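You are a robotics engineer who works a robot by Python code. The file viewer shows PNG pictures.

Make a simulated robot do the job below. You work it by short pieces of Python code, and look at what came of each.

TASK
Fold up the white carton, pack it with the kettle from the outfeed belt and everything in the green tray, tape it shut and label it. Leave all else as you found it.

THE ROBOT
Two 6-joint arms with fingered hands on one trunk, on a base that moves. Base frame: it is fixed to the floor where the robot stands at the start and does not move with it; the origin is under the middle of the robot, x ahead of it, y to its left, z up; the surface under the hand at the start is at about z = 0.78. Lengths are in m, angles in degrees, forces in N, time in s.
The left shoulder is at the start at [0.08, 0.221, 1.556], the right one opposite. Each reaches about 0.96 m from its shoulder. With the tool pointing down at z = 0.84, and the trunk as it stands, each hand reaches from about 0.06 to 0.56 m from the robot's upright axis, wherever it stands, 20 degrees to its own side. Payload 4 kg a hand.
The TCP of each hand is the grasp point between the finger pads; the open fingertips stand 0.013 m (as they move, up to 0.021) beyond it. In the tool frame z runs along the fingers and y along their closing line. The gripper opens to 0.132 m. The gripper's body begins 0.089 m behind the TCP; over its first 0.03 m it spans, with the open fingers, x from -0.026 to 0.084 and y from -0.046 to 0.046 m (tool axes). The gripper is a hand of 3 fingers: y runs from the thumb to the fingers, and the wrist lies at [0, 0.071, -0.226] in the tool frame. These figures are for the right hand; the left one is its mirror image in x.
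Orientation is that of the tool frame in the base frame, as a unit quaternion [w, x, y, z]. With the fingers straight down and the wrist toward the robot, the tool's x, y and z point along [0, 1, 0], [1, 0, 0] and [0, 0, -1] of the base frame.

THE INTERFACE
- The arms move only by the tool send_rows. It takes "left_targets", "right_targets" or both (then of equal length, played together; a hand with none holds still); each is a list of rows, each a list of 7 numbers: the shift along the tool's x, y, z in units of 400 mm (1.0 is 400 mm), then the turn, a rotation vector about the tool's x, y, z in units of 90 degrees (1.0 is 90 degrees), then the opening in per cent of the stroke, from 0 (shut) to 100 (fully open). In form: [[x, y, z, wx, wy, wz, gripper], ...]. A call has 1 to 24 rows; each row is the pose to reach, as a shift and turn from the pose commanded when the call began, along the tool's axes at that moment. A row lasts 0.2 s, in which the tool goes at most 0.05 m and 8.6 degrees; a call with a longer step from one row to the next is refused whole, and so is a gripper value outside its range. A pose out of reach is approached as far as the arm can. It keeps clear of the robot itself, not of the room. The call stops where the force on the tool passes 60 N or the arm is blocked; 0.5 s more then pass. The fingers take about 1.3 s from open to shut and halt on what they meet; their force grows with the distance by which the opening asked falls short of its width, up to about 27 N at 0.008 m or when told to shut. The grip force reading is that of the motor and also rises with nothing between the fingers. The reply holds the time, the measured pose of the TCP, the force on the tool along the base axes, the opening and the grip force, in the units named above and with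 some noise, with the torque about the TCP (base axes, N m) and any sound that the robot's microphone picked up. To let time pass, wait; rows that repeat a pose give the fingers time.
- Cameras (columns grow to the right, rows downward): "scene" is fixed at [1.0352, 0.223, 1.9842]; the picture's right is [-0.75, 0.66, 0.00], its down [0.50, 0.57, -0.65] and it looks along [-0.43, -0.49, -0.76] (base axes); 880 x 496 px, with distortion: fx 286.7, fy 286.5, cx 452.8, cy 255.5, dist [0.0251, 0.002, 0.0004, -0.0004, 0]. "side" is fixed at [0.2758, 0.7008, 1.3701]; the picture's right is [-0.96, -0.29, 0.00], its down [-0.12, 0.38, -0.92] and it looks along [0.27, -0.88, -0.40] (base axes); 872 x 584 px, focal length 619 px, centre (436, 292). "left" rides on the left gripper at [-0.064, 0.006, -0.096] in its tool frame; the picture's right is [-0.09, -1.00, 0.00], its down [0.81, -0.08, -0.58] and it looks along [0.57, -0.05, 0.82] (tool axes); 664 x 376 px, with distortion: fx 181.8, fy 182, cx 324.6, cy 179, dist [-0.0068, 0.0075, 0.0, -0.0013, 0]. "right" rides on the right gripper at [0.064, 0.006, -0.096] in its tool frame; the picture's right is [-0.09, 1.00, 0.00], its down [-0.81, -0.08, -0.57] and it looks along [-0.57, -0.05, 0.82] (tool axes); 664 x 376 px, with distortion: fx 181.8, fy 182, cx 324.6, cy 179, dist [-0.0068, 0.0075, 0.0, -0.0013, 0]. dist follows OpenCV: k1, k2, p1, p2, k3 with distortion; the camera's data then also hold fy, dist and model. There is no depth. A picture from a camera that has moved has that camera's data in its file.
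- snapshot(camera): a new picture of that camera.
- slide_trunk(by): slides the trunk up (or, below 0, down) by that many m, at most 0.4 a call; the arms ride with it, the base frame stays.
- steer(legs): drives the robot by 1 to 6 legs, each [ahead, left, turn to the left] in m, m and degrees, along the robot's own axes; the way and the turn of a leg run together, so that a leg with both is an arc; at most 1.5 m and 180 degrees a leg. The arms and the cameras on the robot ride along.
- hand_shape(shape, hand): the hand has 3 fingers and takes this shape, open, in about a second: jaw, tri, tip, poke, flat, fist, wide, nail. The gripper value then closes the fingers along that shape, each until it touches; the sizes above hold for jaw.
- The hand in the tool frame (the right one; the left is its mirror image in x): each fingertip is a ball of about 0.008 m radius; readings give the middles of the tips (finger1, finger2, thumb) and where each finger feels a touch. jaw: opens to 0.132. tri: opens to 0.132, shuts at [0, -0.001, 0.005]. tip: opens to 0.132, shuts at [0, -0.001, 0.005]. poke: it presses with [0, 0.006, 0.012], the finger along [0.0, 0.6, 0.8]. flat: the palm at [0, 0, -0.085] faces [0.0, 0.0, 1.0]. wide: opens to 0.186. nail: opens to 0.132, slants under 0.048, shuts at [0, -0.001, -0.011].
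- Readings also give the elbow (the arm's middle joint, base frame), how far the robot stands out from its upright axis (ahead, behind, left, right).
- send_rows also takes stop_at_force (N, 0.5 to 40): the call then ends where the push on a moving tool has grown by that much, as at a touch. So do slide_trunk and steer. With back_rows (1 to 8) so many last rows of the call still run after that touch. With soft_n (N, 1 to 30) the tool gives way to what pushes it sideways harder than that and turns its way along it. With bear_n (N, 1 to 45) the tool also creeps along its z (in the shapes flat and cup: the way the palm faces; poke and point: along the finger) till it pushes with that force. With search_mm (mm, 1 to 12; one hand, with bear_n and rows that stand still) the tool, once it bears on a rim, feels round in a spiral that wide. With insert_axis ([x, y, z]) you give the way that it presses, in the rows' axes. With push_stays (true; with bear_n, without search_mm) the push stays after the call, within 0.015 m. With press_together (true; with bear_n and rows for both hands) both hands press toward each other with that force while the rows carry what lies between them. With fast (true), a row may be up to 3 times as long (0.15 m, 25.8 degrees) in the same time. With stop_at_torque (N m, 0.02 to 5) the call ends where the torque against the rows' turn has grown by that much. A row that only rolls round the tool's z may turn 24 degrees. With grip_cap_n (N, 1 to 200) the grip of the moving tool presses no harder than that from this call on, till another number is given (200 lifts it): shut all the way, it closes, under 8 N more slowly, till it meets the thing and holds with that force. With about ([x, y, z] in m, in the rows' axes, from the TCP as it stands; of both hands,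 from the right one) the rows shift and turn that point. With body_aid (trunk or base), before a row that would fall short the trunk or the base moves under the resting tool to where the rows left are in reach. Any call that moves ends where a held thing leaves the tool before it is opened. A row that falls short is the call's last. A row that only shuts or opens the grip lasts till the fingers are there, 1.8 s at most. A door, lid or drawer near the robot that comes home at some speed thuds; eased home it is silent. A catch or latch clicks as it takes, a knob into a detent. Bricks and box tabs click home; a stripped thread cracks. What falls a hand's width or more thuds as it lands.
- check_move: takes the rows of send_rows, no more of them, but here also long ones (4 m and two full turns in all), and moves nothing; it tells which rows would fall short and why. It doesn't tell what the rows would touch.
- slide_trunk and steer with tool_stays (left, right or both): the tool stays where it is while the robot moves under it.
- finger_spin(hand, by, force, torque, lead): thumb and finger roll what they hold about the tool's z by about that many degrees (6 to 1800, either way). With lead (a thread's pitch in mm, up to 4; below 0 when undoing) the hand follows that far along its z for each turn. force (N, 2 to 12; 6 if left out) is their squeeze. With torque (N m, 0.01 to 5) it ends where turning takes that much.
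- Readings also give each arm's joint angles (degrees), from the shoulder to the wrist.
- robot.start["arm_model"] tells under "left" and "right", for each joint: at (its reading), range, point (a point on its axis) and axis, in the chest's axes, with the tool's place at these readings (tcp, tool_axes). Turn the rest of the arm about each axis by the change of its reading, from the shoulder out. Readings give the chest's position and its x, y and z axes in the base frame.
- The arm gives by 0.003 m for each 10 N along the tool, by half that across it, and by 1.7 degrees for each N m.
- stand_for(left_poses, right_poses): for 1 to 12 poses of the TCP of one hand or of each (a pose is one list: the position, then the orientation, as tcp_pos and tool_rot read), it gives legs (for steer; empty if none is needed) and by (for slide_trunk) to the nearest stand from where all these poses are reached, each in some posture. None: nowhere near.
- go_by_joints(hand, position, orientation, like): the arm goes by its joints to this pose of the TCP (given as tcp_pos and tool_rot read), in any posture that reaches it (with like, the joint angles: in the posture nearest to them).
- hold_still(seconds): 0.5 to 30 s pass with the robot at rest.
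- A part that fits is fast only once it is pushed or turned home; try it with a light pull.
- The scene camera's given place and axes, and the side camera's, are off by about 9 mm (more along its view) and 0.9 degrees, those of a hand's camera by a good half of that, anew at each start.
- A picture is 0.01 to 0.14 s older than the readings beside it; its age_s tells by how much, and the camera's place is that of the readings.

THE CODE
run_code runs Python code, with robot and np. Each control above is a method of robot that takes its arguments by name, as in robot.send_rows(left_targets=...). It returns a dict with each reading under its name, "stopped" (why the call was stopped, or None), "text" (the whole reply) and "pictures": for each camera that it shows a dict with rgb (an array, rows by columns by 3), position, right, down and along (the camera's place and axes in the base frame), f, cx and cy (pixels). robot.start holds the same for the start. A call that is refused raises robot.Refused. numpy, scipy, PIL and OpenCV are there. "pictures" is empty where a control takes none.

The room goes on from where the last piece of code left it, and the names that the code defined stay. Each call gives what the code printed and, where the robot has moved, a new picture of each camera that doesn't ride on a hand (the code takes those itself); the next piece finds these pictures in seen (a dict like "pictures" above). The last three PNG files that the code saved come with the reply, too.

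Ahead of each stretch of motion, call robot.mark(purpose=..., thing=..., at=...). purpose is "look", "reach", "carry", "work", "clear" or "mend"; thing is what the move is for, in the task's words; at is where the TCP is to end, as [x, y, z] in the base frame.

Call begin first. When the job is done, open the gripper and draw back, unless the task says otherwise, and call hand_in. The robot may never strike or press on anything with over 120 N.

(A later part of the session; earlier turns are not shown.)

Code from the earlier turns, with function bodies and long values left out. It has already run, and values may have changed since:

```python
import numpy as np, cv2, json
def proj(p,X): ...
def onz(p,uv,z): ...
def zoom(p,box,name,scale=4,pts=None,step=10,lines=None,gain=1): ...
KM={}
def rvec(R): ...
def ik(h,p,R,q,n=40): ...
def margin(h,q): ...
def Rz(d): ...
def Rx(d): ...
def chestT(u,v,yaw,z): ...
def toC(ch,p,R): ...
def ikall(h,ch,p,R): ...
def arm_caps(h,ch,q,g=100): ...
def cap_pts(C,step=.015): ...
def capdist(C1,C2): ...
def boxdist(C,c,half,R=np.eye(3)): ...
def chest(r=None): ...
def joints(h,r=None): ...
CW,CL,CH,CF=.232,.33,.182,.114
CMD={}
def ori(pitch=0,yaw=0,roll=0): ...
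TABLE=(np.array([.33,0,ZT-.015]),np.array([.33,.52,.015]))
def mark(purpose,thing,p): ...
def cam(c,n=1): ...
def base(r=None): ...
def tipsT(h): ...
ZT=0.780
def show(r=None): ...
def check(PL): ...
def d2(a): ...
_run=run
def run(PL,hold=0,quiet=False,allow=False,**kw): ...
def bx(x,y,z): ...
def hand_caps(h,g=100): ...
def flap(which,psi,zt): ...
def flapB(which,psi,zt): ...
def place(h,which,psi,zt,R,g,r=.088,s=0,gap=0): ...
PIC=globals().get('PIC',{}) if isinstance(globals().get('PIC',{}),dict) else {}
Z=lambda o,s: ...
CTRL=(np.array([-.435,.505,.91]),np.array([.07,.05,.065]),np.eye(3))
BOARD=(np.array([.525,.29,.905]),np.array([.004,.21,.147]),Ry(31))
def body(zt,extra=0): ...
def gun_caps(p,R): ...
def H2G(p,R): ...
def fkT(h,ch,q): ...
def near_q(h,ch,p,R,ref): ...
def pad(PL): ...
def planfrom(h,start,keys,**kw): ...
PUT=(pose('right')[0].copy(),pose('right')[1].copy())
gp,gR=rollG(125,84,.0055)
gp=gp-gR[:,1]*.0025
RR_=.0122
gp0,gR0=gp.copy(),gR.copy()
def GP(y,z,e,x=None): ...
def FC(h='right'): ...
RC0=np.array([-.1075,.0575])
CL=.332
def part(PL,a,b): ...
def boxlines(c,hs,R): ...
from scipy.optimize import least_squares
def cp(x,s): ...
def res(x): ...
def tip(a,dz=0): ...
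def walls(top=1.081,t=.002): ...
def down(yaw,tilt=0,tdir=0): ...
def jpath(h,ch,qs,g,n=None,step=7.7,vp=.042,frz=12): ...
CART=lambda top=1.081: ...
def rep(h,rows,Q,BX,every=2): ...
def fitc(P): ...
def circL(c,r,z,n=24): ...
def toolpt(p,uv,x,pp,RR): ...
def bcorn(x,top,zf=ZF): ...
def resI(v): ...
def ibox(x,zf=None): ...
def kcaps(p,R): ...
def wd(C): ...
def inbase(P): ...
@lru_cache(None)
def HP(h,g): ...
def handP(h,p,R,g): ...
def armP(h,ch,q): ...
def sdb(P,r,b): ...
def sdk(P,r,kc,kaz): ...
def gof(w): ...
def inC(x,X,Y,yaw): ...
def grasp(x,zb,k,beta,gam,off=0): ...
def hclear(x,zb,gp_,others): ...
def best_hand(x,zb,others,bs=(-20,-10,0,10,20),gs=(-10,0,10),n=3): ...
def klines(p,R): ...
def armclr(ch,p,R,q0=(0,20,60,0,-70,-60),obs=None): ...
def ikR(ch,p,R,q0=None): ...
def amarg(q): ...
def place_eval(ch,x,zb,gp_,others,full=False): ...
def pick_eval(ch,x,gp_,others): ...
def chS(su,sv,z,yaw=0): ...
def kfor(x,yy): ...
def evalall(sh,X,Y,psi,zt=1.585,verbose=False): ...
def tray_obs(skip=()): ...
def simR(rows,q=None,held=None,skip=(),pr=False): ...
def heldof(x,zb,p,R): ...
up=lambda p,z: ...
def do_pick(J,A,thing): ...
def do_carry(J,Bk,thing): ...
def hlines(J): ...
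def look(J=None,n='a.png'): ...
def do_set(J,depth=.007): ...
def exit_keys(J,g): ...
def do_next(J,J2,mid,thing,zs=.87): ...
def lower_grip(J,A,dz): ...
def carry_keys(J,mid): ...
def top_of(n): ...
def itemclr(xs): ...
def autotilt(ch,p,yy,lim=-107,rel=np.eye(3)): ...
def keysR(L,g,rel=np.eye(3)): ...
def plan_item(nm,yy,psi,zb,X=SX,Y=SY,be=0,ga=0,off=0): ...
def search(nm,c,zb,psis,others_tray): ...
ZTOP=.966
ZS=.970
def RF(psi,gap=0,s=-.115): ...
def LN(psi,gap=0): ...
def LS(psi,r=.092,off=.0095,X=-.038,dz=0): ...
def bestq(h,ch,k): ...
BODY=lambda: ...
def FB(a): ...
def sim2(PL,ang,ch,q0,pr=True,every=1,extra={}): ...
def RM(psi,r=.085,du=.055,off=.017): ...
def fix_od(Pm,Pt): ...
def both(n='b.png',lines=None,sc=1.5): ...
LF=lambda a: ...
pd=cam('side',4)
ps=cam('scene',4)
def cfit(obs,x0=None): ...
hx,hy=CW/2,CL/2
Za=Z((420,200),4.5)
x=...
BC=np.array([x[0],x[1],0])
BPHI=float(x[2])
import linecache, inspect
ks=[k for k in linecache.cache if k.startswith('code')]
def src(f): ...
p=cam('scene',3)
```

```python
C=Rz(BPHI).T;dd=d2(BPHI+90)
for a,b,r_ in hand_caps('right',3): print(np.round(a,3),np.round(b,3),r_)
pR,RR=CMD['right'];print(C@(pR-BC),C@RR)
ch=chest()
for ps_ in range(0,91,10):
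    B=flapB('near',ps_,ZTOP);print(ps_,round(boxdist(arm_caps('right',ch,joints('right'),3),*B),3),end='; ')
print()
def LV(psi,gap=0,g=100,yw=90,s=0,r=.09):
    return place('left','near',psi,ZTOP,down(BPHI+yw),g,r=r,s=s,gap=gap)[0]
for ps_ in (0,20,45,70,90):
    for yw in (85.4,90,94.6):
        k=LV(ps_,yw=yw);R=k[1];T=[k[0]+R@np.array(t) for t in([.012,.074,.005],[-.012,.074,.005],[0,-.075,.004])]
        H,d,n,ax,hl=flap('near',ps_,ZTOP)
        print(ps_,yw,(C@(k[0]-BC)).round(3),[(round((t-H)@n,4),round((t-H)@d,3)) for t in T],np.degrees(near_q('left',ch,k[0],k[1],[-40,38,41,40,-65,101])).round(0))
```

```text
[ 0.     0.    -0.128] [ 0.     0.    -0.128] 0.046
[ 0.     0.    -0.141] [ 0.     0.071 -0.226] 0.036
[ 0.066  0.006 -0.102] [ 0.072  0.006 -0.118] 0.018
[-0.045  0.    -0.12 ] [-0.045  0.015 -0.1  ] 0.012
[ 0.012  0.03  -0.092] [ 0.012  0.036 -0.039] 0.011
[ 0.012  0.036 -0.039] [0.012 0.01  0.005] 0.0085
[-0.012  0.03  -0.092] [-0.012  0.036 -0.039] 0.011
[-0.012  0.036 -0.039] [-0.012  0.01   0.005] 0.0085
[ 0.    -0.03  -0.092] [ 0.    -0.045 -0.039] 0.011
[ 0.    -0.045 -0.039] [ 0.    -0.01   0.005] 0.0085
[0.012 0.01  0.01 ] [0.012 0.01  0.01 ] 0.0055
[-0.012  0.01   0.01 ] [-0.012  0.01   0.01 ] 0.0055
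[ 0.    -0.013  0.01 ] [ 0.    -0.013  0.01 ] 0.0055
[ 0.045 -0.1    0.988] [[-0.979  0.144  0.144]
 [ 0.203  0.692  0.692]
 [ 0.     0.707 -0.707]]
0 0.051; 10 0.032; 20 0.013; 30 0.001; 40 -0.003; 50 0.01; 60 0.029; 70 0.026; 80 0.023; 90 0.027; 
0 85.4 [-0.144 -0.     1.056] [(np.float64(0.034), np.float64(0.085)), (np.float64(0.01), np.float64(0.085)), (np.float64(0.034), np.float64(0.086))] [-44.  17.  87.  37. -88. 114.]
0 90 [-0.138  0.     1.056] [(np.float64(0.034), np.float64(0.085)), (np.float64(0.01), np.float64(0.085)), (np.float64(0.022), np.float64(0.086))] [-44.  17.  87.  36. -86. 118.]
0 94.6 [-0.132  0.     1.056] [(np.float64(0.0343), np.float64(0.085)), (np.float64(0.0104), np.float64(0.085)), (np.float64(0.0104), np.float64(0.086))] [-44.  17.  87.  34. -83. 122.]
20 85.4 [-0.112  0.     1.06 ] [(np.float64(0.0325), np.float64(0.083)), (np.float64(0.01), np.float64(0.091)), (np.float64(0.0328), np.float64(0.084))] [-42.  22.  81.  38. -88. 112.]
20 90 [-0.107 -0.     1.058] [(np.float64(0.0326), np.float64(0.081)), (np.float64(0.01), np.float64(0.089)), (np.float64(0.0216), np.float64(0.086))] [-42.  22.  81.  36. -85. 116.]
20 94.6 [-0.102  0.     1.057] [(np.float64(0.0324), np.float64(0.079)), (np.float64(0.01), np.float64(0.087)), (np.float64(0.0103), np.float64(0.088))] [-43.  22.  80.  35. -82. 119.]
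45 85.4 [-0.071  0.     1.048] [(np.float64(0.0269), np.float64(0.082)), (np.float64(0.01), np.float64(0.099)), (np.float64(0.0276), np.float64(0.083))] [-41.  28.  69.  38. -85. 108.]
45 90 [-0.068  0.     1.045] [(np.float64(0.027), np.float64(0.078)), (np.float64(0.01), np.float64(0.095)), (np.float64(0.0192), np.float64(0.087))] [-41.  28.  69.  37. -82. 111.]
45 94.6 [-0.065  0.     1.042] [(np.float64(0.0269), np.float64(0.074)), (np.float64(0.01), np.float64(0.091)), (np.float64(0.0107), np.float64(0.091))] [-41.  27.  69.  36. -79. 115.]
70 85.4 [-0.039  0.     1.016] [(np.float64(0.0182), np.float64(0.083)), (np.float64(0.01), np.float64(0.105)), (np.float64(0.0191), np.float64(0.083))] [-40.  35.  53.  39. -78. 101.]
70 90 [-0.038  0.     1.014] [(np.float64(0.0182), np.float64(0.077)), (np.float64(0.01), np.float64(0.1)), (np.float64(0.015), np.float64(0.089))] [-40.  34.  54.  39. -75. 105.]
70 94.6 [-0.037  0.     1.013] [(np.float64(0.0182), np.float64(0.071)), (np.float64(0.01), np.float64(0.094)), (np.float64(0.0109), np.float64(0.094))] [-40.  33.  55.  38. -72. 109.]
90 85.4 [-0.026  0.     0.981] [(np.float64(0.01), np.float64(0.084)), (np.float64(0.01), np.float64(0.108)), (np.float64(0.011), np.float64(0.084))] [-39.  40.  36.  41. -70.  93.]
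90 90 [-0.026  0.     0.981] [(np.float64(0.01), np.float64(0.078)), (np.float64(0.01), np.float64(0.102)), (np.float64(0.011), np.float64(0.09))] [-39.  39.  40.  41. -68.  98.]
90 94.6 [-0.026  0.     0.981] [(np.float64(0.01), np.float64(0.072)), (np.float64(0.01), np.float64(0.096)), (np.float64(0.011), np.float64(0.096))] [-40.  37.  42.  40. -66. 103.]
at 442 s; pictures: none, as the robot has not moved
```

```python
tl=np.array([0,-.011,.005]);tip0=pR+RR@tl
def RA(yw,rl,dz=-.004,pt=0):
    R=Rz(yw)@RR@Rz(rl)@Rx(pt);return (tip0+[0,0,dz]-R@tl,R,3)
for yw,rl in ((0,0),(10,0),(15,0),(20,0),(0,20),(10,15),(15,10),(0,30)):
    k=RA(yw,rl);q=near_q('right',ch,k[0],k[1],[27,12,81,5,-92,-86]);Cc=arm_caps('right',ch,q,3)
    print(yw,rl,np.degrees(q).round(0),'near min',round(min(boxdist(Cc,*flapB('near',a,ZTOP)) for a in range(0,91,5)),3),'far',round(boxdist(Cc,*flapB('far',89,ZTOP)),4))
kA=RA(12,12)
pL,RL=CMD['left']
psN=[0,4,12,22,33,44,55,65,75,82,87,90]
LVp=lambda p,gap=0:LV(p,gap,yw=np.interp(p,[0,45,90],[94.6,95,94]),r=np.interp(p,[0,45,90],[.098,.096,.086]))
k0=LVp(0,.014)
kL=[(pL+[0,0,.03],RL,100),(bx(-.035,0,1.085),down(BPHI+93),100),(bx(-.07,0,1.118),down(BPHI+94),100),(bx(-.135,0,1.118),down(BPHI+94.6),100),k0]
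L1=planfrom('left',(*CMD['left'],100),kL,vp=.036,va=7);n1=len(L1)
R1=planfrom('right',(*CMD['right'],3),[(pR+[0,0,-.004],RR,3)],vp=.004,va=7,ease=False)+planfrom('right',(pR+[0,0,-.004],RR,3),[kA],vp=.03,va=4)
M3=pad({'left':[(*CMD['left'],100)]+L1+[LVp(p) for p in psN],'right':R1});print(n1,len(R1))
ang=lambda i:dict(left=92,right=92,far=89,near=psN[i-n1-1] if i>n1 else 0)
q3=sim2(M3,ang,ch,{h:joints(h) for h in KM});print(check(M3))
```

```text
0 0 [ 27.  13.  78.   5. -91. -86.] near min -0.006 far -0.0066
10 0 [ 27.  16.  74.   5. -91. -96.] near min 0.0 far -0.0068
15 0 [  27.   18.   72.    5.  -90. -101.] near min 0.006 far -0.0068
20 0 [  27.   19.   69.    5.  -90. -106.] near min 0.012 far -0.0068
0 20 [  28.   18.   71.    7. -101.  -71.] near min 0.014 far -0.0066
10 15 [ 27.  20.  68.   5. -98. -85.] near min 0.014 far -0.0067
15 10 [ 27.  20.  68.   4. -95. -93.] near min 0.012 far -0.0067
0 30 [  28.   20.   67.   10. -105.  -64.] near min 0.01 far -0.0066
10 5
0 {'left': 92, 'right': 92, 'far': 89, 'near': 0}  L {'left': -0.0, 'right': -0.001, 'far': 0.012, 'body': -0.002} R {'right': 0.001, 'far': -0.007, 'body': 0.001} arms 0.042
1 {'left': 92, 'right': 92, 'far': 89, 'near': 0}  L {'left': 0.014, 'right': 0.014, 'far': 0.015, 'body': 0.013} R {'right': 0.001, 'far': -0.007, 'body': 0.001} arms 0.041
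2 {'left': 92, 'right': 92, 'far': 89, 'near': 0}  L {} R {'right': 0.001, 'far': -0.007, 'body': 0.0} arms 0.045
3 {'left': 92, 'right': 92, 'far': 89, 'near': 0}  L {} R {'right': 0.001, 'far': -0.007, 'body': 0.0} arms 0.053
4 {'left': 92, 'right': 92, 'far': 89, 'near': 0}  L {} R {'right': 0.001, 'far': -0.007, 'body': 0.001} arms 0.059
5 {'left': 92, 'right': 92, 'far': 89, 'near': 0}  L {} R {'right': 0.001, 'far': -0.007, 'body': 0.001} arms 0.069
6 {'left': 92, 'right': 92, 'far': 89, 'near': 0}  L {} R {'right': 0.001, 'far': -0.007, 'body': 0.001} arms 0.072
7 {'left': 92, 'right': 92, 'far': 89, 'near': 0}  L {'near': 0.025} R {'right': 0.001, 'far': -0.007, 'body': 0.001} arms 0.068
8 {'left': 92, 'right': 92, 'far': 89, 'near': 0}  L {'near': 0.016} R {'right': 0.001, 'far': -0.007, 'body': 0.001} arms 0.063
9 {'left': 92, 'right': 92, 'far': 89, 'near': 0}  L {'near': 0.011} R {'right': 0.001, 'far': -0.007, 'body': 0.001} arms 0.073
10 {'left': 92, 'right': 92, 'far': 89, 'near': 0}  L {'near': 0.014} R {'right': 0.001, 'far': -0.007, 'body': 0.001} arms 0.080
11 {'left': 92, 'right': 92, 'far': 89, 'near': 0}  L {'near': 0.0} R {'right': 0.001, 'far': -0.007, 'body': 0.001} arms 0.083
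12 {'left': 92, 'right': 92, 'far': 89, 'near': 4}  L {'near': 0.0} R {'right': 0.001, 'far': -0.007, 'body': 0.001} arms 0.085
13 {'left': 92, 'right': 92, 'far': 89, 'near': 12}  L {'near': 0.0} R {'right': 0.001, 'far': -0.007, 'body': 0.001} arms 0.090
14 {'left': 92, 'right': 92, 'far': 89, 'near': 22}  L {'near': 0.0} R {'right': 0.001, 'far': -0.007, 'body': 0.001} arms 0.086
15 {'left': 92, 'right': 92, 'far': 89, 'near': 33}  L {'near': 0.0} R {'right': 0.001, 'far': -0.007, 'near': 0.019, 'body': 0.001} arms 0.077
16 {'left': 92, 'right': 92, 'far': 89, 'near': 44}  L {'near': 0.0} R {'right': 0.001, 'far': -0.007, 'near': 0.012, 'body': 0.001} arms 0.070
17 {'left': 92, 'right': 92, 'far': 89, 'near': 55}  L {'near': 0.0} R {'right': 0.001, 'far': -0.007, 'near': 0.02, 'body': 0.001} arms 0.067
18 {'left': 92, 'right': 92, 'far': 89, 'near': 65}  L {'near': 0.0} R {'right': 0.001, 'far': -0.007, 'body': 0.001} arms 0.059
19 {'left': 92, 'right': 92, 'far': 89, 'near': 75}  L {'near': 0.0} R {'right': 0.001, 'far': -0.007, 'body': 0.001} arms 0.051
20 {'left': 92, 'right': 92, 'far': 89, 'near': 82}  L {'left': 0.021, 'right': 0.021, 'far': 0.025, 'near': 0.0, 'body': 0.019} R {'right': 0.001, 'far': -0.007, 'body': 0.001} arms 0.047
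21 {'left': 92, 'right': 92, 'far': 89, 'near': 87}  L {'left': 0.013, 'right': 0.013, 'far': 0.02, 'near': 0.0, 'body': 0.011} R {'right': 0.001, 'far': -0.007, 'body': 0.001} arms 0.047
22 {'left': 92, 'right': 92, 'far': 89, 'near': 90}  L {'left': 0.008, 'right': 0.008, 'far': 0.018, 'near': 0.0, 'body': 0.006} R {'right': 0.001, 'far': -0.007, 'body': 0.001} arms 0.047
margin {'left': 24, 'right': 18} {'l_left': -0.0, 'l_right': -0.001, 'l_far': 0.012, 'l_near': 0.0, 'l_body': -0.002, 'r_right': 0.001, 'r_far': -0.007, 'r_near': 0.012, 'r_body': 0.0} {'left': [-40.0, 36.0, 44.0, 40.0, -67.0, 103.0], 'right': [27.0, 20.0, 69.0, 4.0, -97.0, -89.0]}
every row is in reach
left fingertips at the last pose, as now bent (base frame): [[0.56, -0.04, 0.976], [0.538, -0.03, 0.975], [0.487, -0.17, 0.977]]
right fingertips at the last pose, as now bent (base frame): [[0.535, -0.21, 0.989], [0.554, -0.225, 0.985], [0.534, -0.229, 0.973]]
at 442 s; pictures: scene, side
```

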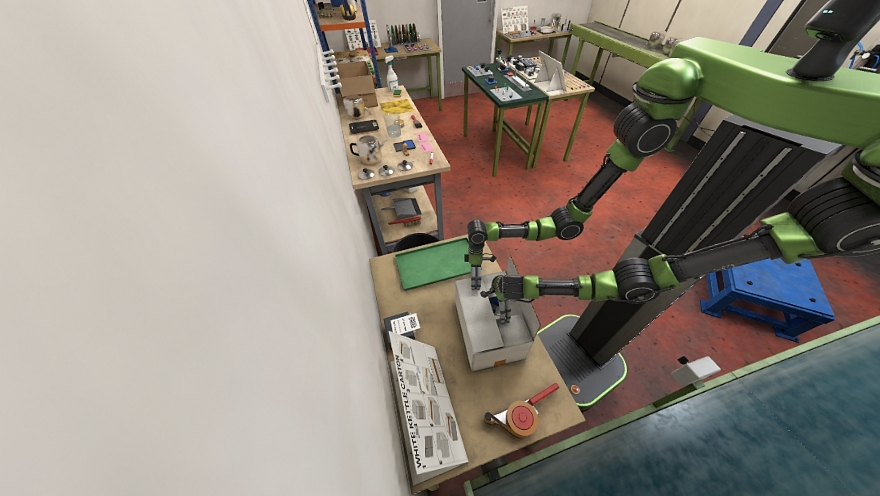

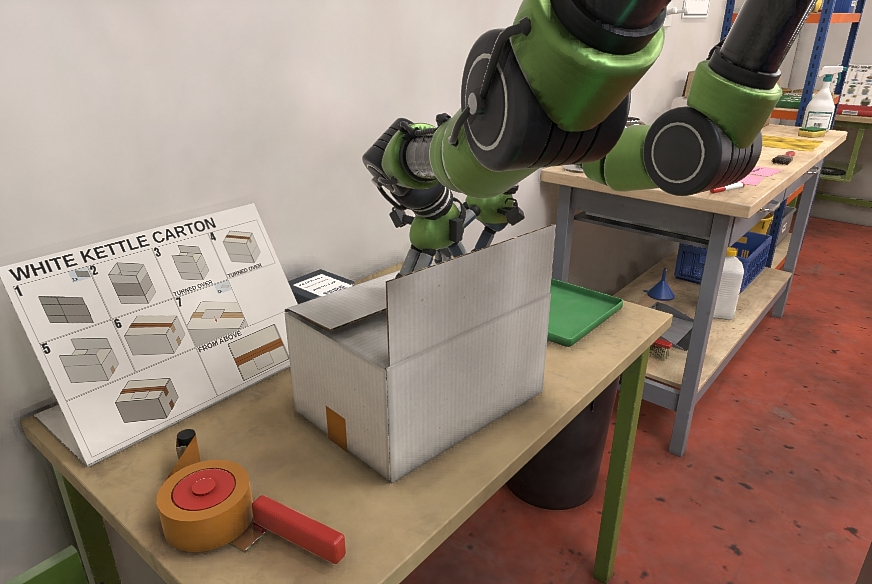

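```python
kA=RA(12,14,dz=-.003)
R1=[(pR+[0,0,-.003],RR,3)]+planfrom('right',(pR+[0,0,-.003],RR,3),[kA],vp=.03,va=4)
L1=planfrom('left',(*CMD['left'],100),kL,vp=.033,va=7);n1=len(L1)
M3=pad({'left':L1+[LVp(p) for p in psN],'right':R1})
q3=sim2(M3,lambda i:dict(left=92,right=92,far=89,near=psN[i-n1] if i>=n1 else 0),ch,{h:joints(h) for h in KM},pr=False)
t=check(M3);assert t.startswith('every row'),t
mark('work','near top major flap of the white carton',M3['left'][-1][0])
r=run(part(M3,0,n1+4),quiet=True);print(FC('left'),FC('right'),r.get('left_touch'),r.get('right_touch'))
assert np.linalg.norm(FC('left'))<8 and np.linalg.norm(FC('right'))<22
r=run(part(M3,n1+4,len(M3['left'])));print(FC('left'),FC('right'))
both('b.png',LF(dict(near=90,far=90)))
p=cam('scene',3);zoom(p,(420,220,600,400),'a.png',4.5,step=0,lines=LF(dict(near=90,far=90)))
zoom(cam('side',3),(270,200,580,500),'c.png',3,step=0,lines=LF(dict(near=90,far=90)))
```

```text
margin {'left': 24, 'right': 17} {'l_left': 0.008, 'l_right': 0.008, 'l_far': 0.015, 'l_near': 0.0, 'l_body': 0.006, 'r_right': 0.002, 'r_far': -0.006, 'r_near': 0.015, 'r_body': 0.001} {'left': [-40.0, 36.0, 44.0, 40.0, -67.0, 103.0], 'right': [27.0, 20.0, 68.0, 4.0, -98.0, -88.0]}
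!! off left 0.0041 0.6
[-5.89 -0.46 -0.8 ] [2.   0.29 2.9 ] [None, None, [-0.006, -0.0805, 0.0082]] [None, None, [-0.0052, -0.0179, 0.009]]
left [0.169 0.073 0.983] z [ 0.01  0.   -1.  ] y [0.05 1.   0.  ] F [-0.3 -0.3  4.7]  T [-0.03 -0.02  0.13] w 0.1317 gf 0.1 q [-40.  35.  47.  39. -68. 104.]
right [ 0.233 -0.034  0.986] z [ 0.08  0.7  -0.71] y [0.32 0.65 0.69] F [0.7 0.6 3.2]  T [-0.03 -0.01  0.01] w 0.0039 gf 0.2 q [ 27.  19.  70.   5. -98. -88.]
t 447.9 ['left_touch: [[-0.0115, 0.0748, 0.0116], -, [-0.001, -0.0753, 0.0111]]', 'right_touch: [-, -, [-0.0055, -0.0181, 0.0086]]']
[-0.26 -0.37  4.7 ] [0.65 0.69 3.2 ]
at 448 s; pictures: scene, side, b.png, a.png, c.png
```

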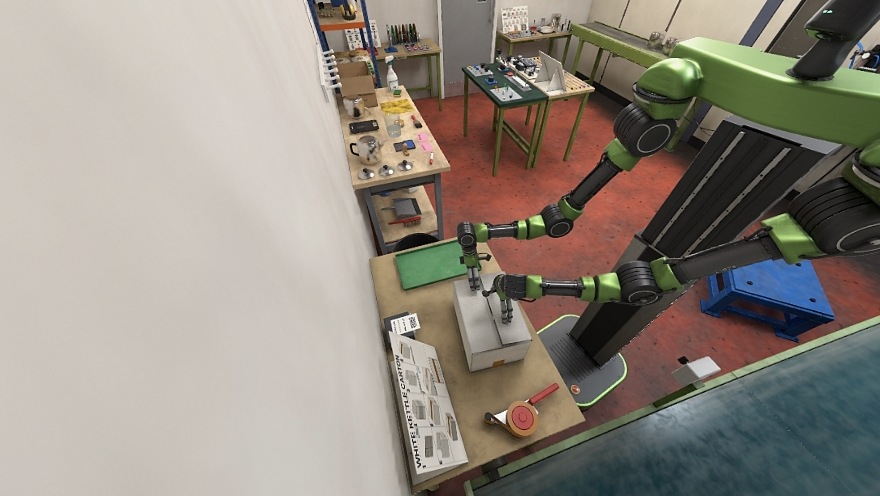

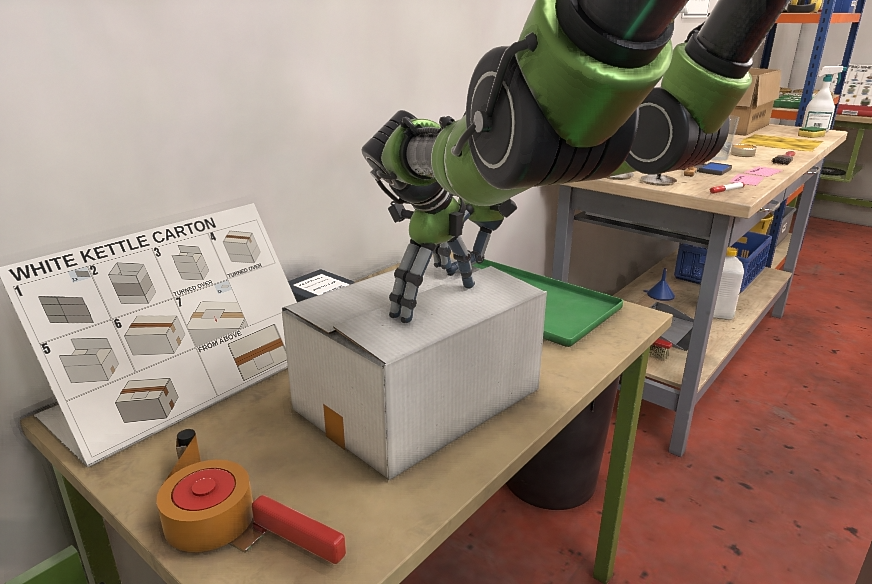

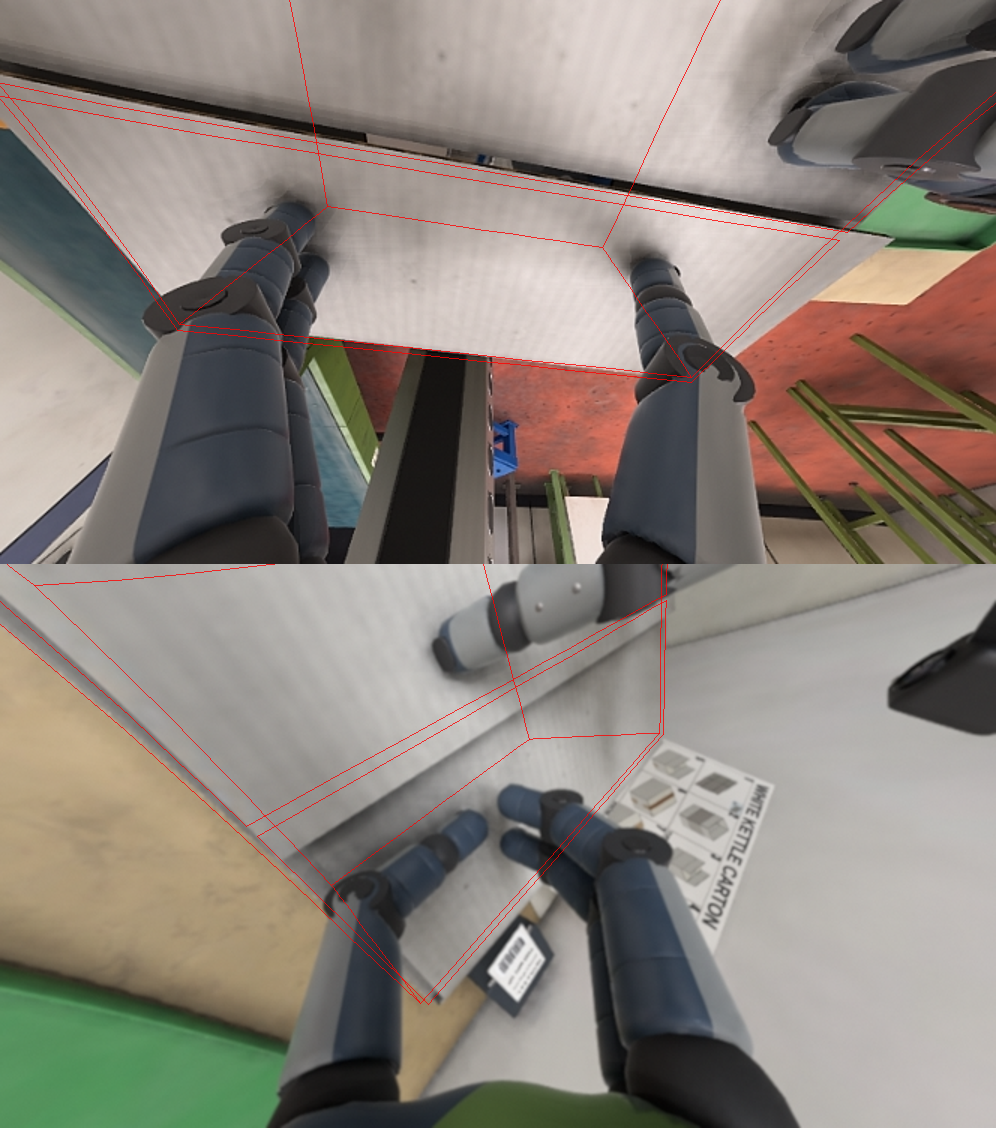

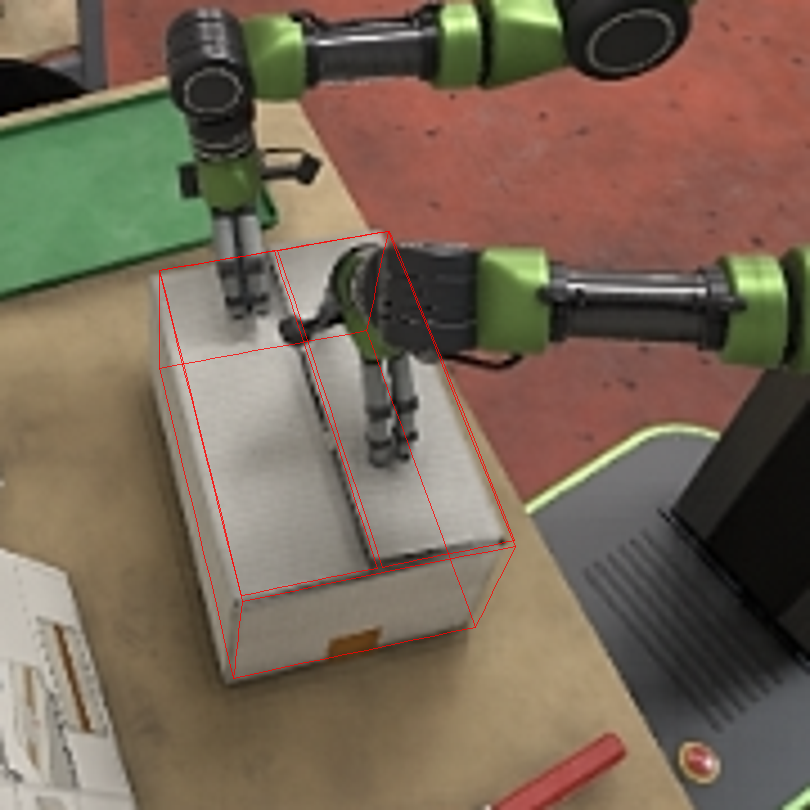

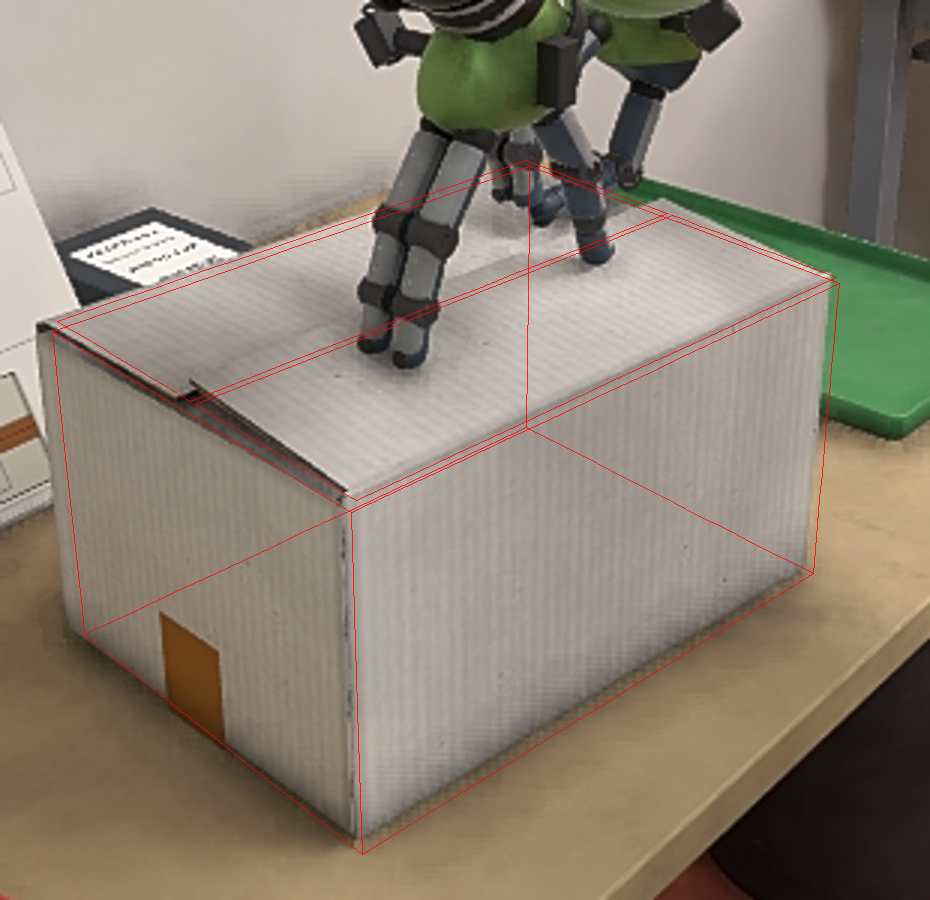

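```python
pl=cam('left',4);pr=cam('right',4);pd=cam('side',4);ps=cam('scene',4);PIC['topL']=pl;PIC['topR']=pr
Zs=Z((270,200),3);Za=Z((420,220),4.5);Zh=Z((0,0),1.5);zt_=.968
obs=[(pd,(-hx,hy,zt_),Zs(345,493)),(pd,(-hx,hy,ZT),Zs(357,838)),(pd,(-hx,-hy,zt_),Zs(831,274)),(pd,(-hx,-hy,ZT),Zs(808,565)),(pd,(hx,hy,zt_),Zs(38,324)),(pd,(hx,hy,ZT),Zs(66,622))]
x=cfit(obs)
x=cfit([(ps,(hx,-hy,zt_),Za(152,272)),(ps,(hx,hy,zt_),Za(234,600)),(ps,(hx,hy,ZT),Za(227,680)),(ps,(-hx,hy,zt_),Za(510,541)),(ps,(-hx,-hy,zt_),Za(383,231))])
cc=lambda P:(C@(P-BC)).round(4)
print('near hinge',[cc(onz(pl,Zh(*uv),.968)) for uv in((320,337),(480,356),(635,371))])
print('near free',[cc(onz(pl,Zh(*uv),.973)) for uv in((0,76),(300,131),(600,188),(890,239))])
print('far free',[cc(onz(pl,Zh(*uv),.968)) for uv in((0,61),(300,120),(600,178),(835,219))])
print('right cam far right corner',cc(onz(pr,Zh(437,1000-564),.968)),'right end',[cc(onz(pr,Zh(uv[0],uv[1]-564),.966)) for uv in((0,597),(150,742),(283,866))])
zoom(pl,(0,0,664,376),'a.png',2,step=20);zoom(pr,(0,0,664,376),'b.png',2,step=20)
```

```text
[ 0.205  0.07  -6.495] [-0.9 -0.3 -0.8  2.7 -1.2 -2.5 -2.2  0.6  1.7 -2.8  3.6  2.6]
[ 0.204  0.07  -6.636] [-0.1 -0.7  0.3  0.2  0.1  0.1 -0.1  0.7 -0.3 -0.5]
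near hinge [array([-0.106,  0.082,  0.968]), array([-0.108, -0.013,  0.968]), array([-0.107, -0.115,  0.968])]
near free [array([0.006, 0.148, 0.973]), array([0.007, 0.067, 0.973]), array([ 0.005, -0.042,  0.973]), array([ 0.004, -0.172,  0.973])]
far free [array([0.009, 0.152, 0.968]), array([0.009, 0.069, 0.968]), array([ 0.007, -0.043,  0.968]), array([ 0.007, -0.149,  0.968])]
right cam far right corner [ 0.116 -0.159  0.968] right end [array([-0.053, -0.162,  0.966]), array([-0.028, -0.164,  0.966]), array([ 0.013, -0.164,  0.966])]
at 448 s; pictures: a.png, b.png
```

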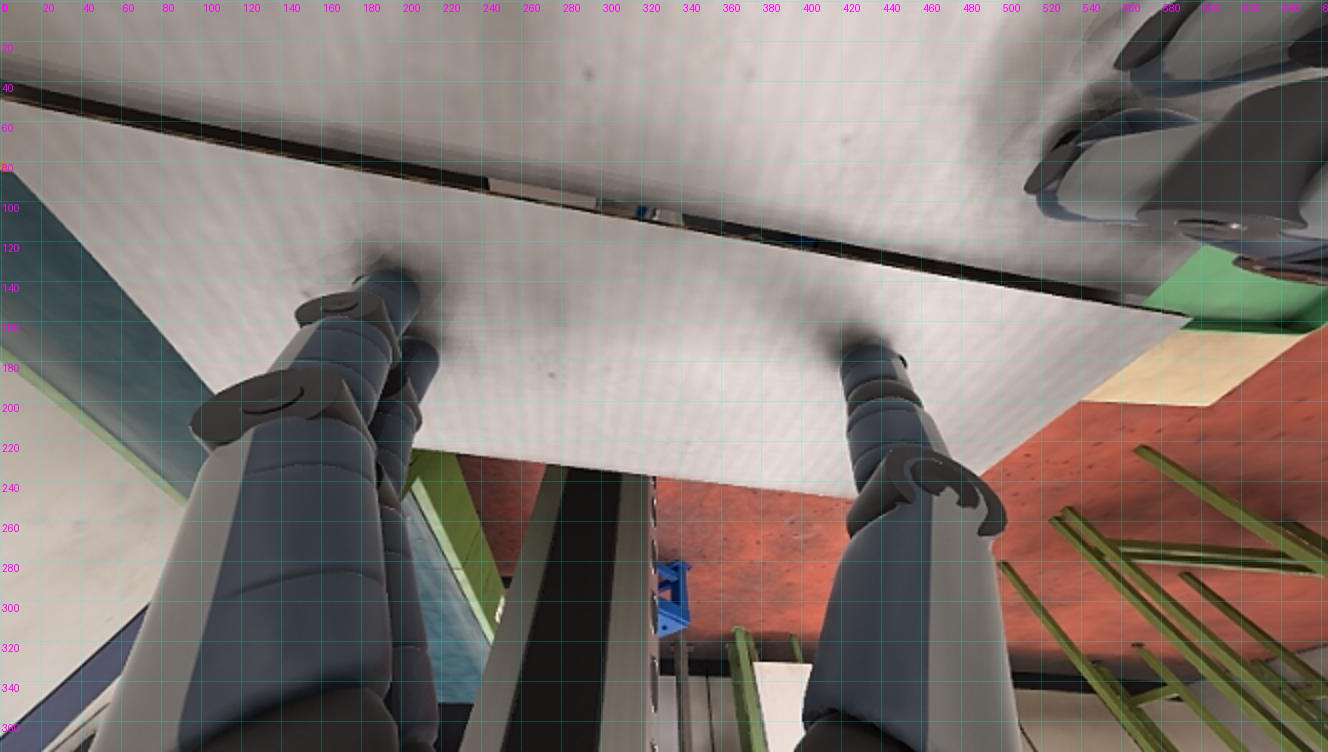

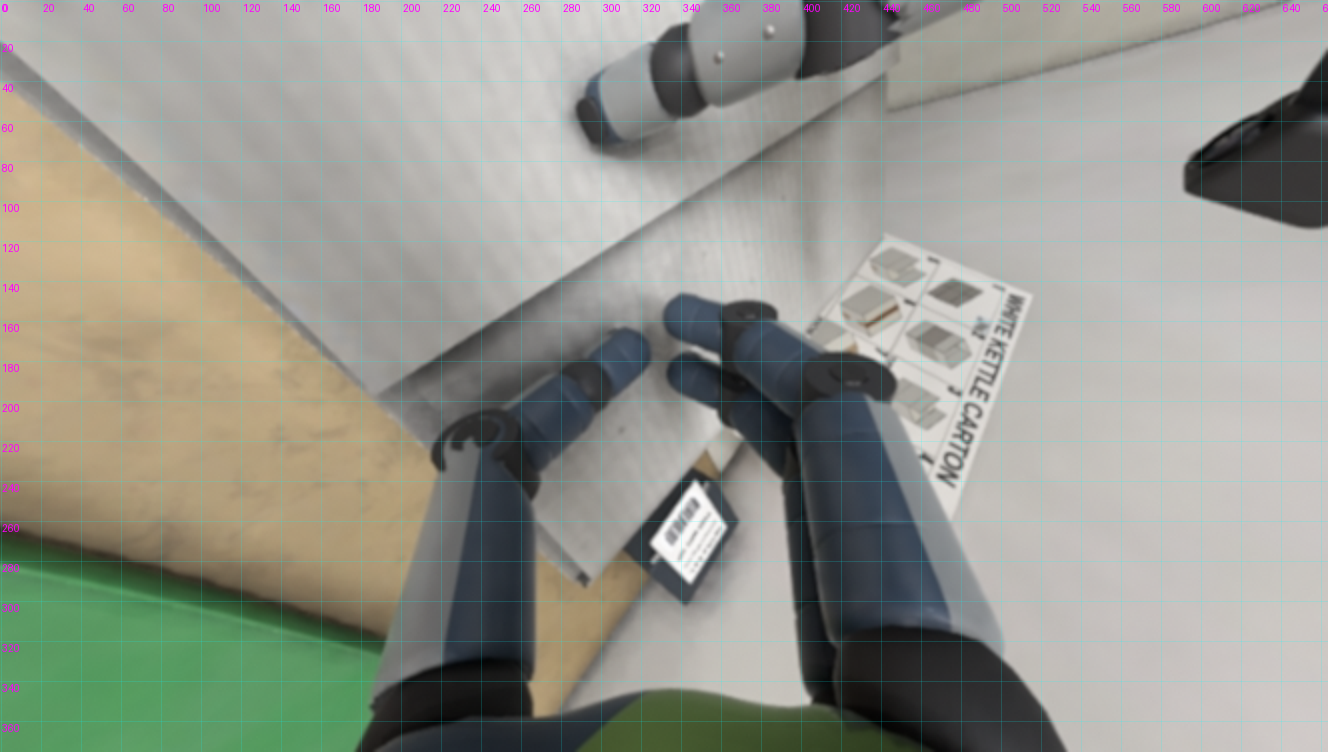

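```python
BC=np.array([.2048,.070,0]);BPHI=-6.9;C=Rz(BPHI).T;dd=d2(BPHI+90)
print('gp',gp,'gp0',gp0,'RC0',RC0,'RR_',RR_,'ZS',ZS)
gpS,gRS=gp.copy(),gR.copy();print(np.degrees(rvec(gR0.T@gR)).round(2))
def straddle2(y,ztip,yaw=-55,pitch=50,g=66,xo=0,sg=1):
    w=.0085+.066*g/100;best=None
    for rl in np.arange(70,111,.5)*sg:
        R=ori(pitch,BPHI+yaw,rl);F=[R@np.array([x,w,.005]) for x in(.012,-.012)];f=min(F,key=lambda a:a[2]);t=R@np.array([0,-w-.001,.004])
        if best is None or abs(f[2]-t[2])<best[0]: best=(abs(f[2]-t[2]),R,f,t)
    _,R,f,t=best;return bx(xo,y,ztip)-(f+t)/2,R,g
b0=base();zt=ZS+RR_-.003
for tz in (1.40,1.45,1.50):
    chT=chestT(*b0,tz);q=np.radians([60,-10,95,70,-78,-20]);out=[]
    for y,z,e in [(-.21,ZS-.05,97),(-.178,ZS-.05,97),(-.17,zt,96),(-.08,zt,91),(0,zt,91),(0,zt,45),(.08,zt,40),(.08,zt,22),(.16,zt,38),(.16,zt,22),(.18,ZS-.055,38),(.18,ZS-.055,28),(.18,ZS-.055,20),(.28,ZS-.05,50)]:
        k=GP(y,z,e);q,er=ik('right',*toC(chT,*k),q);out.append((y,round(z,3),e,np.degrees(q).round(0).astype(int).tolist(),round(er,4)))
    print(tz);[print('  ',o) for o in out]
    for sg in (1,-1):
        for yaw,pitch in((-55,50),(-70,50),(-55,60),(-80,55)):
            k=straddle2(.075,ZS+.008,yaw,pitch,sg=sg);S=[q for q in ikall('left',chT,k[0],k[1]) if q[4]<0]
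            if not S: print('  L',sg,yaw,pitch,None);continue
            qL=max(S,key=lambda q:margin('left',q).min());Cl=arm_caps('left',chT,qL,66);o=[]
            for y in(-.08,-.04,0):
                kk=GP(y,zt,91);qq=near_q('right',chT,*kk,[20,-10,100,30,-60,0]);o.append((round(capdist(gun_caps(*H2G(*kk)),Cl),3),round(capdist(arm_caps('right',chT,qq,80),Cl),3)))
            print('  L',sg,yaw,pitch,np.degrees(qL).round(0),o,'cam-body',round(boxdist(Cl[2:4],*body(ZS)),3))
```

```text
gp [-0.105  0.057  0.006] gp0 [-0.104  0.057  0.005] RC0 [-0.107  0.058] RR_ 0.0122 ZS 0.97
[-0.7   2.16  0.45]
1.4
   (-0.21, 0.92, 97, [61, -15, 117, 67, -82, -4], np.float64(0.0))
   (-0.178, 0.92, 97, [56, -18, 119, 66, -77, -2], np.float64(0.0))
   (-0.17, 0.979, 96, [54, -17, 129, 63, -80, 7], np.float64(0.0))
   (-0.08, 0.979, 91, [31, -23, 135, 47, -62, 18], np.float64(0.0))
   (0, 0.979, 91, [10, -24, 135, 28, -50, 36], np.float64(0.0))
   (0, 0.979, 45, [-21, -11, 131, -27, -77, 45], np.float64(0.0))
   (0.08, 0.979, 40, [-33, -1, 120, -37, -84, 51], np.float64(0.0))
   (0.08, 0.979, 22, [-38, 4, 110, -49, -91, 44], np.float64(0.0001))
   (0.16, 0.979, 38, [-40, 9, 108, -42, -87, 56], np.float64(0.0001))
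   (0.16, 0.979, 22, [-43, 14, 97, -50, -92, 49], np.float64(0.0))
   (0.18, 0.915, 38, [-42, 9, 96, -44, -80, 64], np.float64(0.0001))
   (0.18, 0.915, 28, [-43, 13, 89, -48, -84, 61], np.float64(0.0))
   (0.18, 0.915, 20, [-45, 16, 83, -52, -87, 58], np.float64(0.0))
   (0.28, 0.92, 50, [-45, 18, 87, -42, -75, 76], np.float64(0.0))
  L 1 -55 50 [ -35.   17.   98.  -14.  -66. -108.] [(0.092, 0.113), (0.052, 0.078), (0.015, 0.043)] cam-body 0.034
  L 1 -70 50 [ -30.   19.   94.    3.  -64. -127.] [(0.102, 0.119), (0.064, 0.085), (0.028, 0.053)] cam-body 0.035
  L 1 -55 60 [ -37.   22.   94.  -19.  -75. -111.] [(0.089, 0.112), (0.05, 0.074), (0.012, 0.035)] cam-body 0.053
  L 1 -80 55 [ -30.   23.   90.    8.  -67. -139.] [(0.109, 0.125), (0.071, 0.09), (0.035, 0.057)] cam-body 0.045
  L -1 -55 50 [ -24.   33.   73.   53. -113.   37.] [(0.107, 0.131), (0.068, 0.097), (0.031, 0.061)] cam-body 0.052
  L -1 -70 50 None
  L -1 -55 60 None
  L -1 -80 55 None
1.45
   (-0.21, 0.92, 97, [61, -15, 108, 69, -79, -12], np.float64(0.0))
   (-0.178, 0.92, 97, [56, -18, 111, 68, -74, -10], np.float64(0.0))
   (-0.17, 0.979, 96, [54, -19, 122, 65, -76, -1], np.float64(0.0))
   (-0.08, 0.979, 91, [31, -25, 128, 51, -56, 10], np.float64(0.0))
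   (0, 0.979, 91, [10, -25, 128, 32, -42, 30], np.float64(0.0))
   (0, 0.979, 45, [-21, -14, 125, -29, -69, 49], np.float64(0.0))
   (0.08, 0.979, 40, [-33, -4, 114, -38, -77, 56], np.float64(0.0))
   (0.08, 0.979, 22, [-38, 2, 104, -49, -85, 50], np.float64(0.0001))
   (0.16, 0.979, 38, [-40, 7, 102, -43, -81, 61], np.float64(0.0001))
   (0.16, 0.979, 22, [-43, 13, 90, -50, -87, 55], np.float64(0.0))
   (0.18, 0.915, 38, [-42, 8, 89, -45, -74, 70], np.float64(0.0001))
   (0.18, 0.915, 28, [-43, 13, 81, -49, -79, 67], np.float64(0.0))
   (0.18, 0.915, 20, [-45, 16, 74, -52, -82, 65], np.float64(0.0))
   (0.28, 0.92, 50, [-45, 17, 79, -44, -69, 82], np.float64(0.0))
  L 1 -55 50 [ -35.   15.   92.  -15.  -59. -106.] [(0.092, 0.113), (0.052, 0.078), (0.015, 0.043)] cam-body 0.034
  L 1 -70 50 [ -30.   18.   88.    3.  -56. -128.] [(0.102, 0.119), (0.064, 0.085), (0.028, 0.053)] cam-body 0.035
  L 1 -55 60 [ -37.   20.   88.  -20.  -68. -108.] [(0.089, 0.112), (0.05, 0.074), (0.012, 0.035)] cam-body 0.053
  L 1 -80 55 [ -30.   21.   85.    8.  -59. -140.] [(0.109, 0.125), (0.071, 0.09), (0.035, 0.057)] cam-body 0.045
  L -1 -55 50 [ -24.   32.   67.   51. -108.   30.] [(0.107, 0.131), (0.068, 0.096), (0.031, 0.061)] cam-body 0.052
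  L -1 -70 50 None
  L -1 -55 60 [ -27.   36.   62.   45. -111.   36.] [(0.107, 0.13), (0.068, 0.091), (0.032, 0.053)] cam-body 0.068
  L -1 -80 55 None
1.5
   (-0.21, 0.92, 97, [61, -14, 99, 71, -76, -20], np.float64(0.0))
   (-0.178, 0.92, 97, [56, -17, 102, 71, -71, -19], np.float64(0.0))
   (-0.17, 0.979, 96, [54, -19, 113, 67, -72, -9], np.float64(0.0))
   (-0.08, 0.979, 91, [31, -25, 120, 55, -51, 1], np.float64(0.0))
   (0, 0.979, 91, [10, -26, 120, 39, -36, 22], np.float64(0.0))
   (0, 0.979, 45, [-21, -16, 117, -31, -61, 54], np.float64(0.0))
   (0.08, 0.979, 40, [-33, -5, 107, -40, -71, 61], np.float64(0.0))
   (0.08, 0.979, 22, [-38, 1, 96, -50, -80, 56], np.float64(0.0001))
   (0.16, 0.979, 38, [-40, 6, 95, -44, -75, 67], np.float64(0.0001))
   (0.16, 0.979, 22, [-43, 12, 83, -51, -82, 62], np.float64(0.0))
   (0.18, 0.915, 38, [-42, 9, 80, -47, -68, 76], np.float64(0.0001))
   (0.18, 0.915, 28, [-43, 14, 72, -51, -73, 74], np.float64(0.0))
   (0.18, 0.915, 20, [-45, 18, 63, -54, -76, 72], np.float64(0.0))
   (0.28, 0.92, 50, [-45, 18, 70, -47, -63, 88], np.float64(0.0))
  L 1 -55 50 [ -35.   14.   85.  -16.  -51. -103.] [(0.092, 0.113), (0.052, 0.078), (0.015, 0.043)] cam-body 0.034
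  L 1 -70 50 [ -30.   17.   81.    3.  -48. -128.] [(0.102, 0.119), (0.064, 0.085), (0.028, 0.053)] cam-body 0.035
  L 1 -55 60 [ -37.   19.   82.  -22.  -61. -105.] [(0.089, 0.112), (0.05, 0.074), (0.012, 0.036)] cam-body 0.053
  L 1 -80 55 [ -30.   21.   78.    9.  -52. -142.] [(0.109, 0.125), (0.071, 0.09), (0.035, 0.057)] cam-body 0.045
  L -1 -55 50 [ -24.   32.   58.   49. -102.   23.] [(0.107, 0.131), (0.068, 0.096), (0.031, 0.061)] cam-body 0.052
  L -1 -70 50 [ -24.   42.   40.   44. -108.    7.] [(0.12, 0.141), (0.081, 0.107), (0.044, 0.075)] cam-body 0.053
  L -1 -55 60 [ -27.   36.   53.   43. -105.   30.] [(0.107, 0.13), (0.068, 0.091), (0.031, 0.053)] cam-body 0.068
  L -1 -80 55 [ -25.   57.   12.   33. -104.   -6.] [(0.128, 0.147), (0.09, 0.11), (0.054, 0.076)] cam-body 0.061
at 448 s; pictures: none, as the robot has not moved
```

```python
gp,gR=gpS.copy(),gRS.copy()
res=[]
for tz in (1.45,1.52):
    chT=chestT(*b0,tz);q=np.radians([-33,-4,114,-38,-77,56]);Ps=[];Rs=[]
    for y,z,e in [(.16,zt,24),(.18,zt-.015,22),(.18,ZS-.03,22),(.18,ZS-.055,22),(.23,ZS-.055,30),(.29,ZS-.055,35)]:
        k=GP(y,z,e);q,er=ik('right',*toC(chT,*k),q);P,r_=cap_pts(gun_caps(*H2G(*k))+arm_caps('right',chT,q,80),.02);Ps.append(P);Rs.append(r_)
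    Pg=np.vstack(Ps);rg=np.concatenate(Rs)
    for X in (.04,.08):
      for Y in (-.05,0.03,.11):
        for pitch in (35,50,65):
          for yaw in (-70,-50,-30):
            for rl in (-90,-45,0,45):
                R=ori(pitch,BPHI+yaw,rl);p=bx(X,Y,ZS+.012)
                qq,er=ik('left',*toC(chT,p,R),np.radians([-30,25,70,20,-80,-40-rl*.7]))
                if er>1e-3 or margin('left',qq).min()<6: continue
                P,r_=cap_pts(arm_caps('left',chT,qq,3),.02);d=(np.linalg.norm(P[:,None]-Pg[None],axis=2)-r_[:,None]-rg[None]).min()
                res.append((round(d,3),tz,X,Y,pitch,yaw,rl,np.degrees(qq).round(0).astype(int).tolist()))
res.sort(reverse=True);[print(x) for x in res[:25]];print(len(res))
```

```text
(np.float64(0.067), 1.45, 0.04, -0.05, 65, -50, 0, [-45, 64, 14, -6, -92, -23])
(np.float64(0.059), 1.45, 0.08, -0.05, 65, -50, 45, [-47, 64, 12, -28, -73, -53])
(np.float64(0.051), 1.45, 0.08, -0.05, 65, -70, 45, [-45, 59, 22, -25, -68, -76])
(np.float64(0.05), 1.45, 0.04, -0.05, 65, -30, 0, [-46, 61, 21, -1, -97, -3])
(np.float64(0.049), 1.45, 0.08, 0.03, 65, -30, -45, [-34, 61, 19, 25, -93, 22])
(np.float64(0.039), 1.52, 0.04, -0.05, 50, -70, 0, [-41, 58, 12, 0, -70, -48])
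(np.float64(0.039), 1.45, 0.08, -0.05, 50, -50, 0, [-42, 54, 32, 0, -86, -28])
(np.float64(0.038), 1.45, 0.04, -0.05, 65, -30, -45, [-42, 54, 34, 26, -96, 32])
(np.float64(0.029), 1.52, 0.08, 0.03, 65, -30, -90, [-31, 56, 12, 50, -69, 44])
(np.float64(0.029), 1.52, 0.04, 0.03, 65, -50, 0, [-39, 54, 22, -7, -89, -29])
(np.float64(0.028), 1.45, 0.08, -0.05, 65, -30, -90, [-38, 54, 30, 46, -75, 61])
(np.float64(0.027), 1.52, 0.08, 0.03, 50, -50, 0, [-35, 50, 28, 0, -78, -34])
(np.float64(0.027), 1.45, 0.08, 0.03, 65, -30, 45, [-43, 51, 38, -27, -92, -46])
(np.float64(0.026), 1.52, 0.04, -0.05, 50, -50, -45, [-39, 53, 19, 28, -80, -2])
(np.float64(0.023), 1.52, 0.04, 0.03, 65, -30, -45, [-35, 49, 31, 25, -92, 23])
(np.float64(0.023), 1.52, 0.04, 0.03, 65, -50, -90, [-31, 54, 18, 45, -86, 33])
(np.float64(0.022), 1.52, 0.08, 0.03, 65, -70, 45, [-39, 52, 24, -24, -61, -80])
(np.float64(0.021), 1.52, 0.08, 0.03, 65, -50, 45, [-41, 54, 21, -28, -69, -58])
(np.float64(0.021), 1.45, 0.04, -0.05, 65, -50, -90, [-37, 52, 33, 46, -90, 47])
(np.float64(0.018), 1.45, 0.08, -0.05, 50, -30, 0, [-44, 51, 38, 0, -89, -5])
(np.float64(0.018), 1.45, 0.04, 0.03, 65, -70, 0, [-38, 51, 41, -12, -101, -52])
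(np.float64(0.016), 1.52, 0.04, -0.05, 50, -50, -90, [-35, 48, 24, 56, -77, 24])
(np.float64(0.014), 1.52, 0.04, 0.03, 65, -30, 0, [-40, 52, 27, -2, -94, -9])
(np.float64(0.014), 1.45, 0.08, -0.05, 50, -50, -90, [-34, 56, 21, 55, -80, 28])
(np.float64(0.012), 1.45, 0.04, 0.03, 65, -50, -45, [-34, 52, 36, 20, -108, 7])
296
at 448 s; pictures: none, as the robot has not moved
```

```python
ch=chest();b0=base();chL=chestT(*b0,1.30);chM=chestT(*b0,1.50);print(ch[0],b0,np.degrees(rvec(ch[1])))
for yaw,pitch in((-55,50),(-50,45),(-45,45),(-55,42),(-45,52)):
    o=[]
    for z in(.008,.09):
        k=straddle2(.075,ZS+z,yaw,pitch,sg=-1);o.append(np.degrees(near_q('left',chM,k[0],k[1],[-24,32,58,49,-102,23])).round(0))
    print(yaw,pitch,o)
qG=near_q('right',chL,*PUT,[-37,53,33,-40,-86,-79]);print(np.degrees(qG).round(0))
hovG=(PUT[0]-PUT[1][:,2]*.085,PUT[1]);qH=near_q('right',chL,*hovG,[-37,53,33,-40,-86,-79]);print(np.degrees(qH).round(0))
SP=FB(dict(near=58,far=58));bxs=dict(body=body(ZS),ctrl=CTRL,board=BOARD,**SP)
for q in(qG,qH): print({k:round(boxdist(arm_caps('right',chL,q,100),*b),3) for k,b in bxs.items()})
for qP in ([0,32,65,45,-85,35],[8,30,68,42,-80,40],[5,25,75,45,-75,40],[12,28,72,40,-80,40]):
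    qP=np.radians(qP);Cl=arm_caps('left',chL,qP,66);p,R=fkT('left',chL,qP)
    print(p.round(3),R[:,2].round(2),'arms',[round(capdist(Cl,arm_caps('right',chL,q,100)),3) for q in(qG,qH)],{k:round(boxdist(Cl,*b),3) for k,b in dict(bxs,table=TABLE).items()})
print('side cam',cam('side')['position'])
```

```text
[-0.373  0.18   1.582] (np.float64(-0.37658686351379167), np.float64(0.18112583049131478), np.float64(12.374655831828456)) [ 0.061  0.123 12.298]
-55 50 [array([ -24.,   32.,   58.,   49., -102.,   23.]), array([ -24.,   32.,   71.,   52., -111.,   34.])]
-50 45 [array([-23.,  27.,  63.,  53., -97.,  24.]), array([ -23.,   28.,   76.,   55., -105.,   35.])]
-45 45 [array([-24.,  25.,  67.,  53., -94.,  29.]), array([ -24.,   25.,   80.,   55., -102.,   40.])]
-55 42 [array([ -22.,   29.,   58.,   54., -100.,   17.]), array([ -22.,   29.,   73.,   57., -108.,   29.])]
-45 52 [array([-25.,  28.,  65.,  49., -97.,  35.]), array([ -25.,   29.,   77.,   51., -105.,   45.])]
[-38.  52.  35. -40. -87. -80.]
[ -38.   49.   54.  -41. -100.  -90.]
{'body': 0.087, 'ctrl': 0.329, 'board': 0.159, 'near': 0.09, 'far': 0.182}
{'body': 0.099, 'ctrl': 0.323, 'board': 0.196, 'near': 0.101, 'far': 0.163}
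[0.349 0.451 0.836] [ 0.72 -0.09 -0.69] arms [-0.051, -0.009] {'body': 0.164, 'ctrl': 0.154, 'board': 0.087, 'near': 0.207, 'far': 0.198, 'table': 0.032}
[0.335 0.569 0.834] [ 0.73  0.12 -0.68] arms [0.009, 0.024] {'body': 0.265, 'ctrl': 0.14, 'board': 0.111, 'near': 0.267, 'far': 0.294, 'table': 0.029}
[0.336 0.528 0.848] [ 0.8   0.1  -0.59] arms [-0.028, -0.006] {'body': 0.228, 'ctrl': 0.119, 'board': 0.112, 'near': 0.248, 'far': 0.257, 'table': 0.043}
[0.316 0.62  0.84 ] [ 0.73  0.2  -0.66] arms [0.037, 0.045] {'body': 0.288, 'ctrl': 0.127, 'board': 0.144, 'near': 0.29, 'far': 0.333, 'table': 0.058}
side cam [-0.362  0.721  1.37 ]
at 448 s; pictures: none, as the robot has not moved
```

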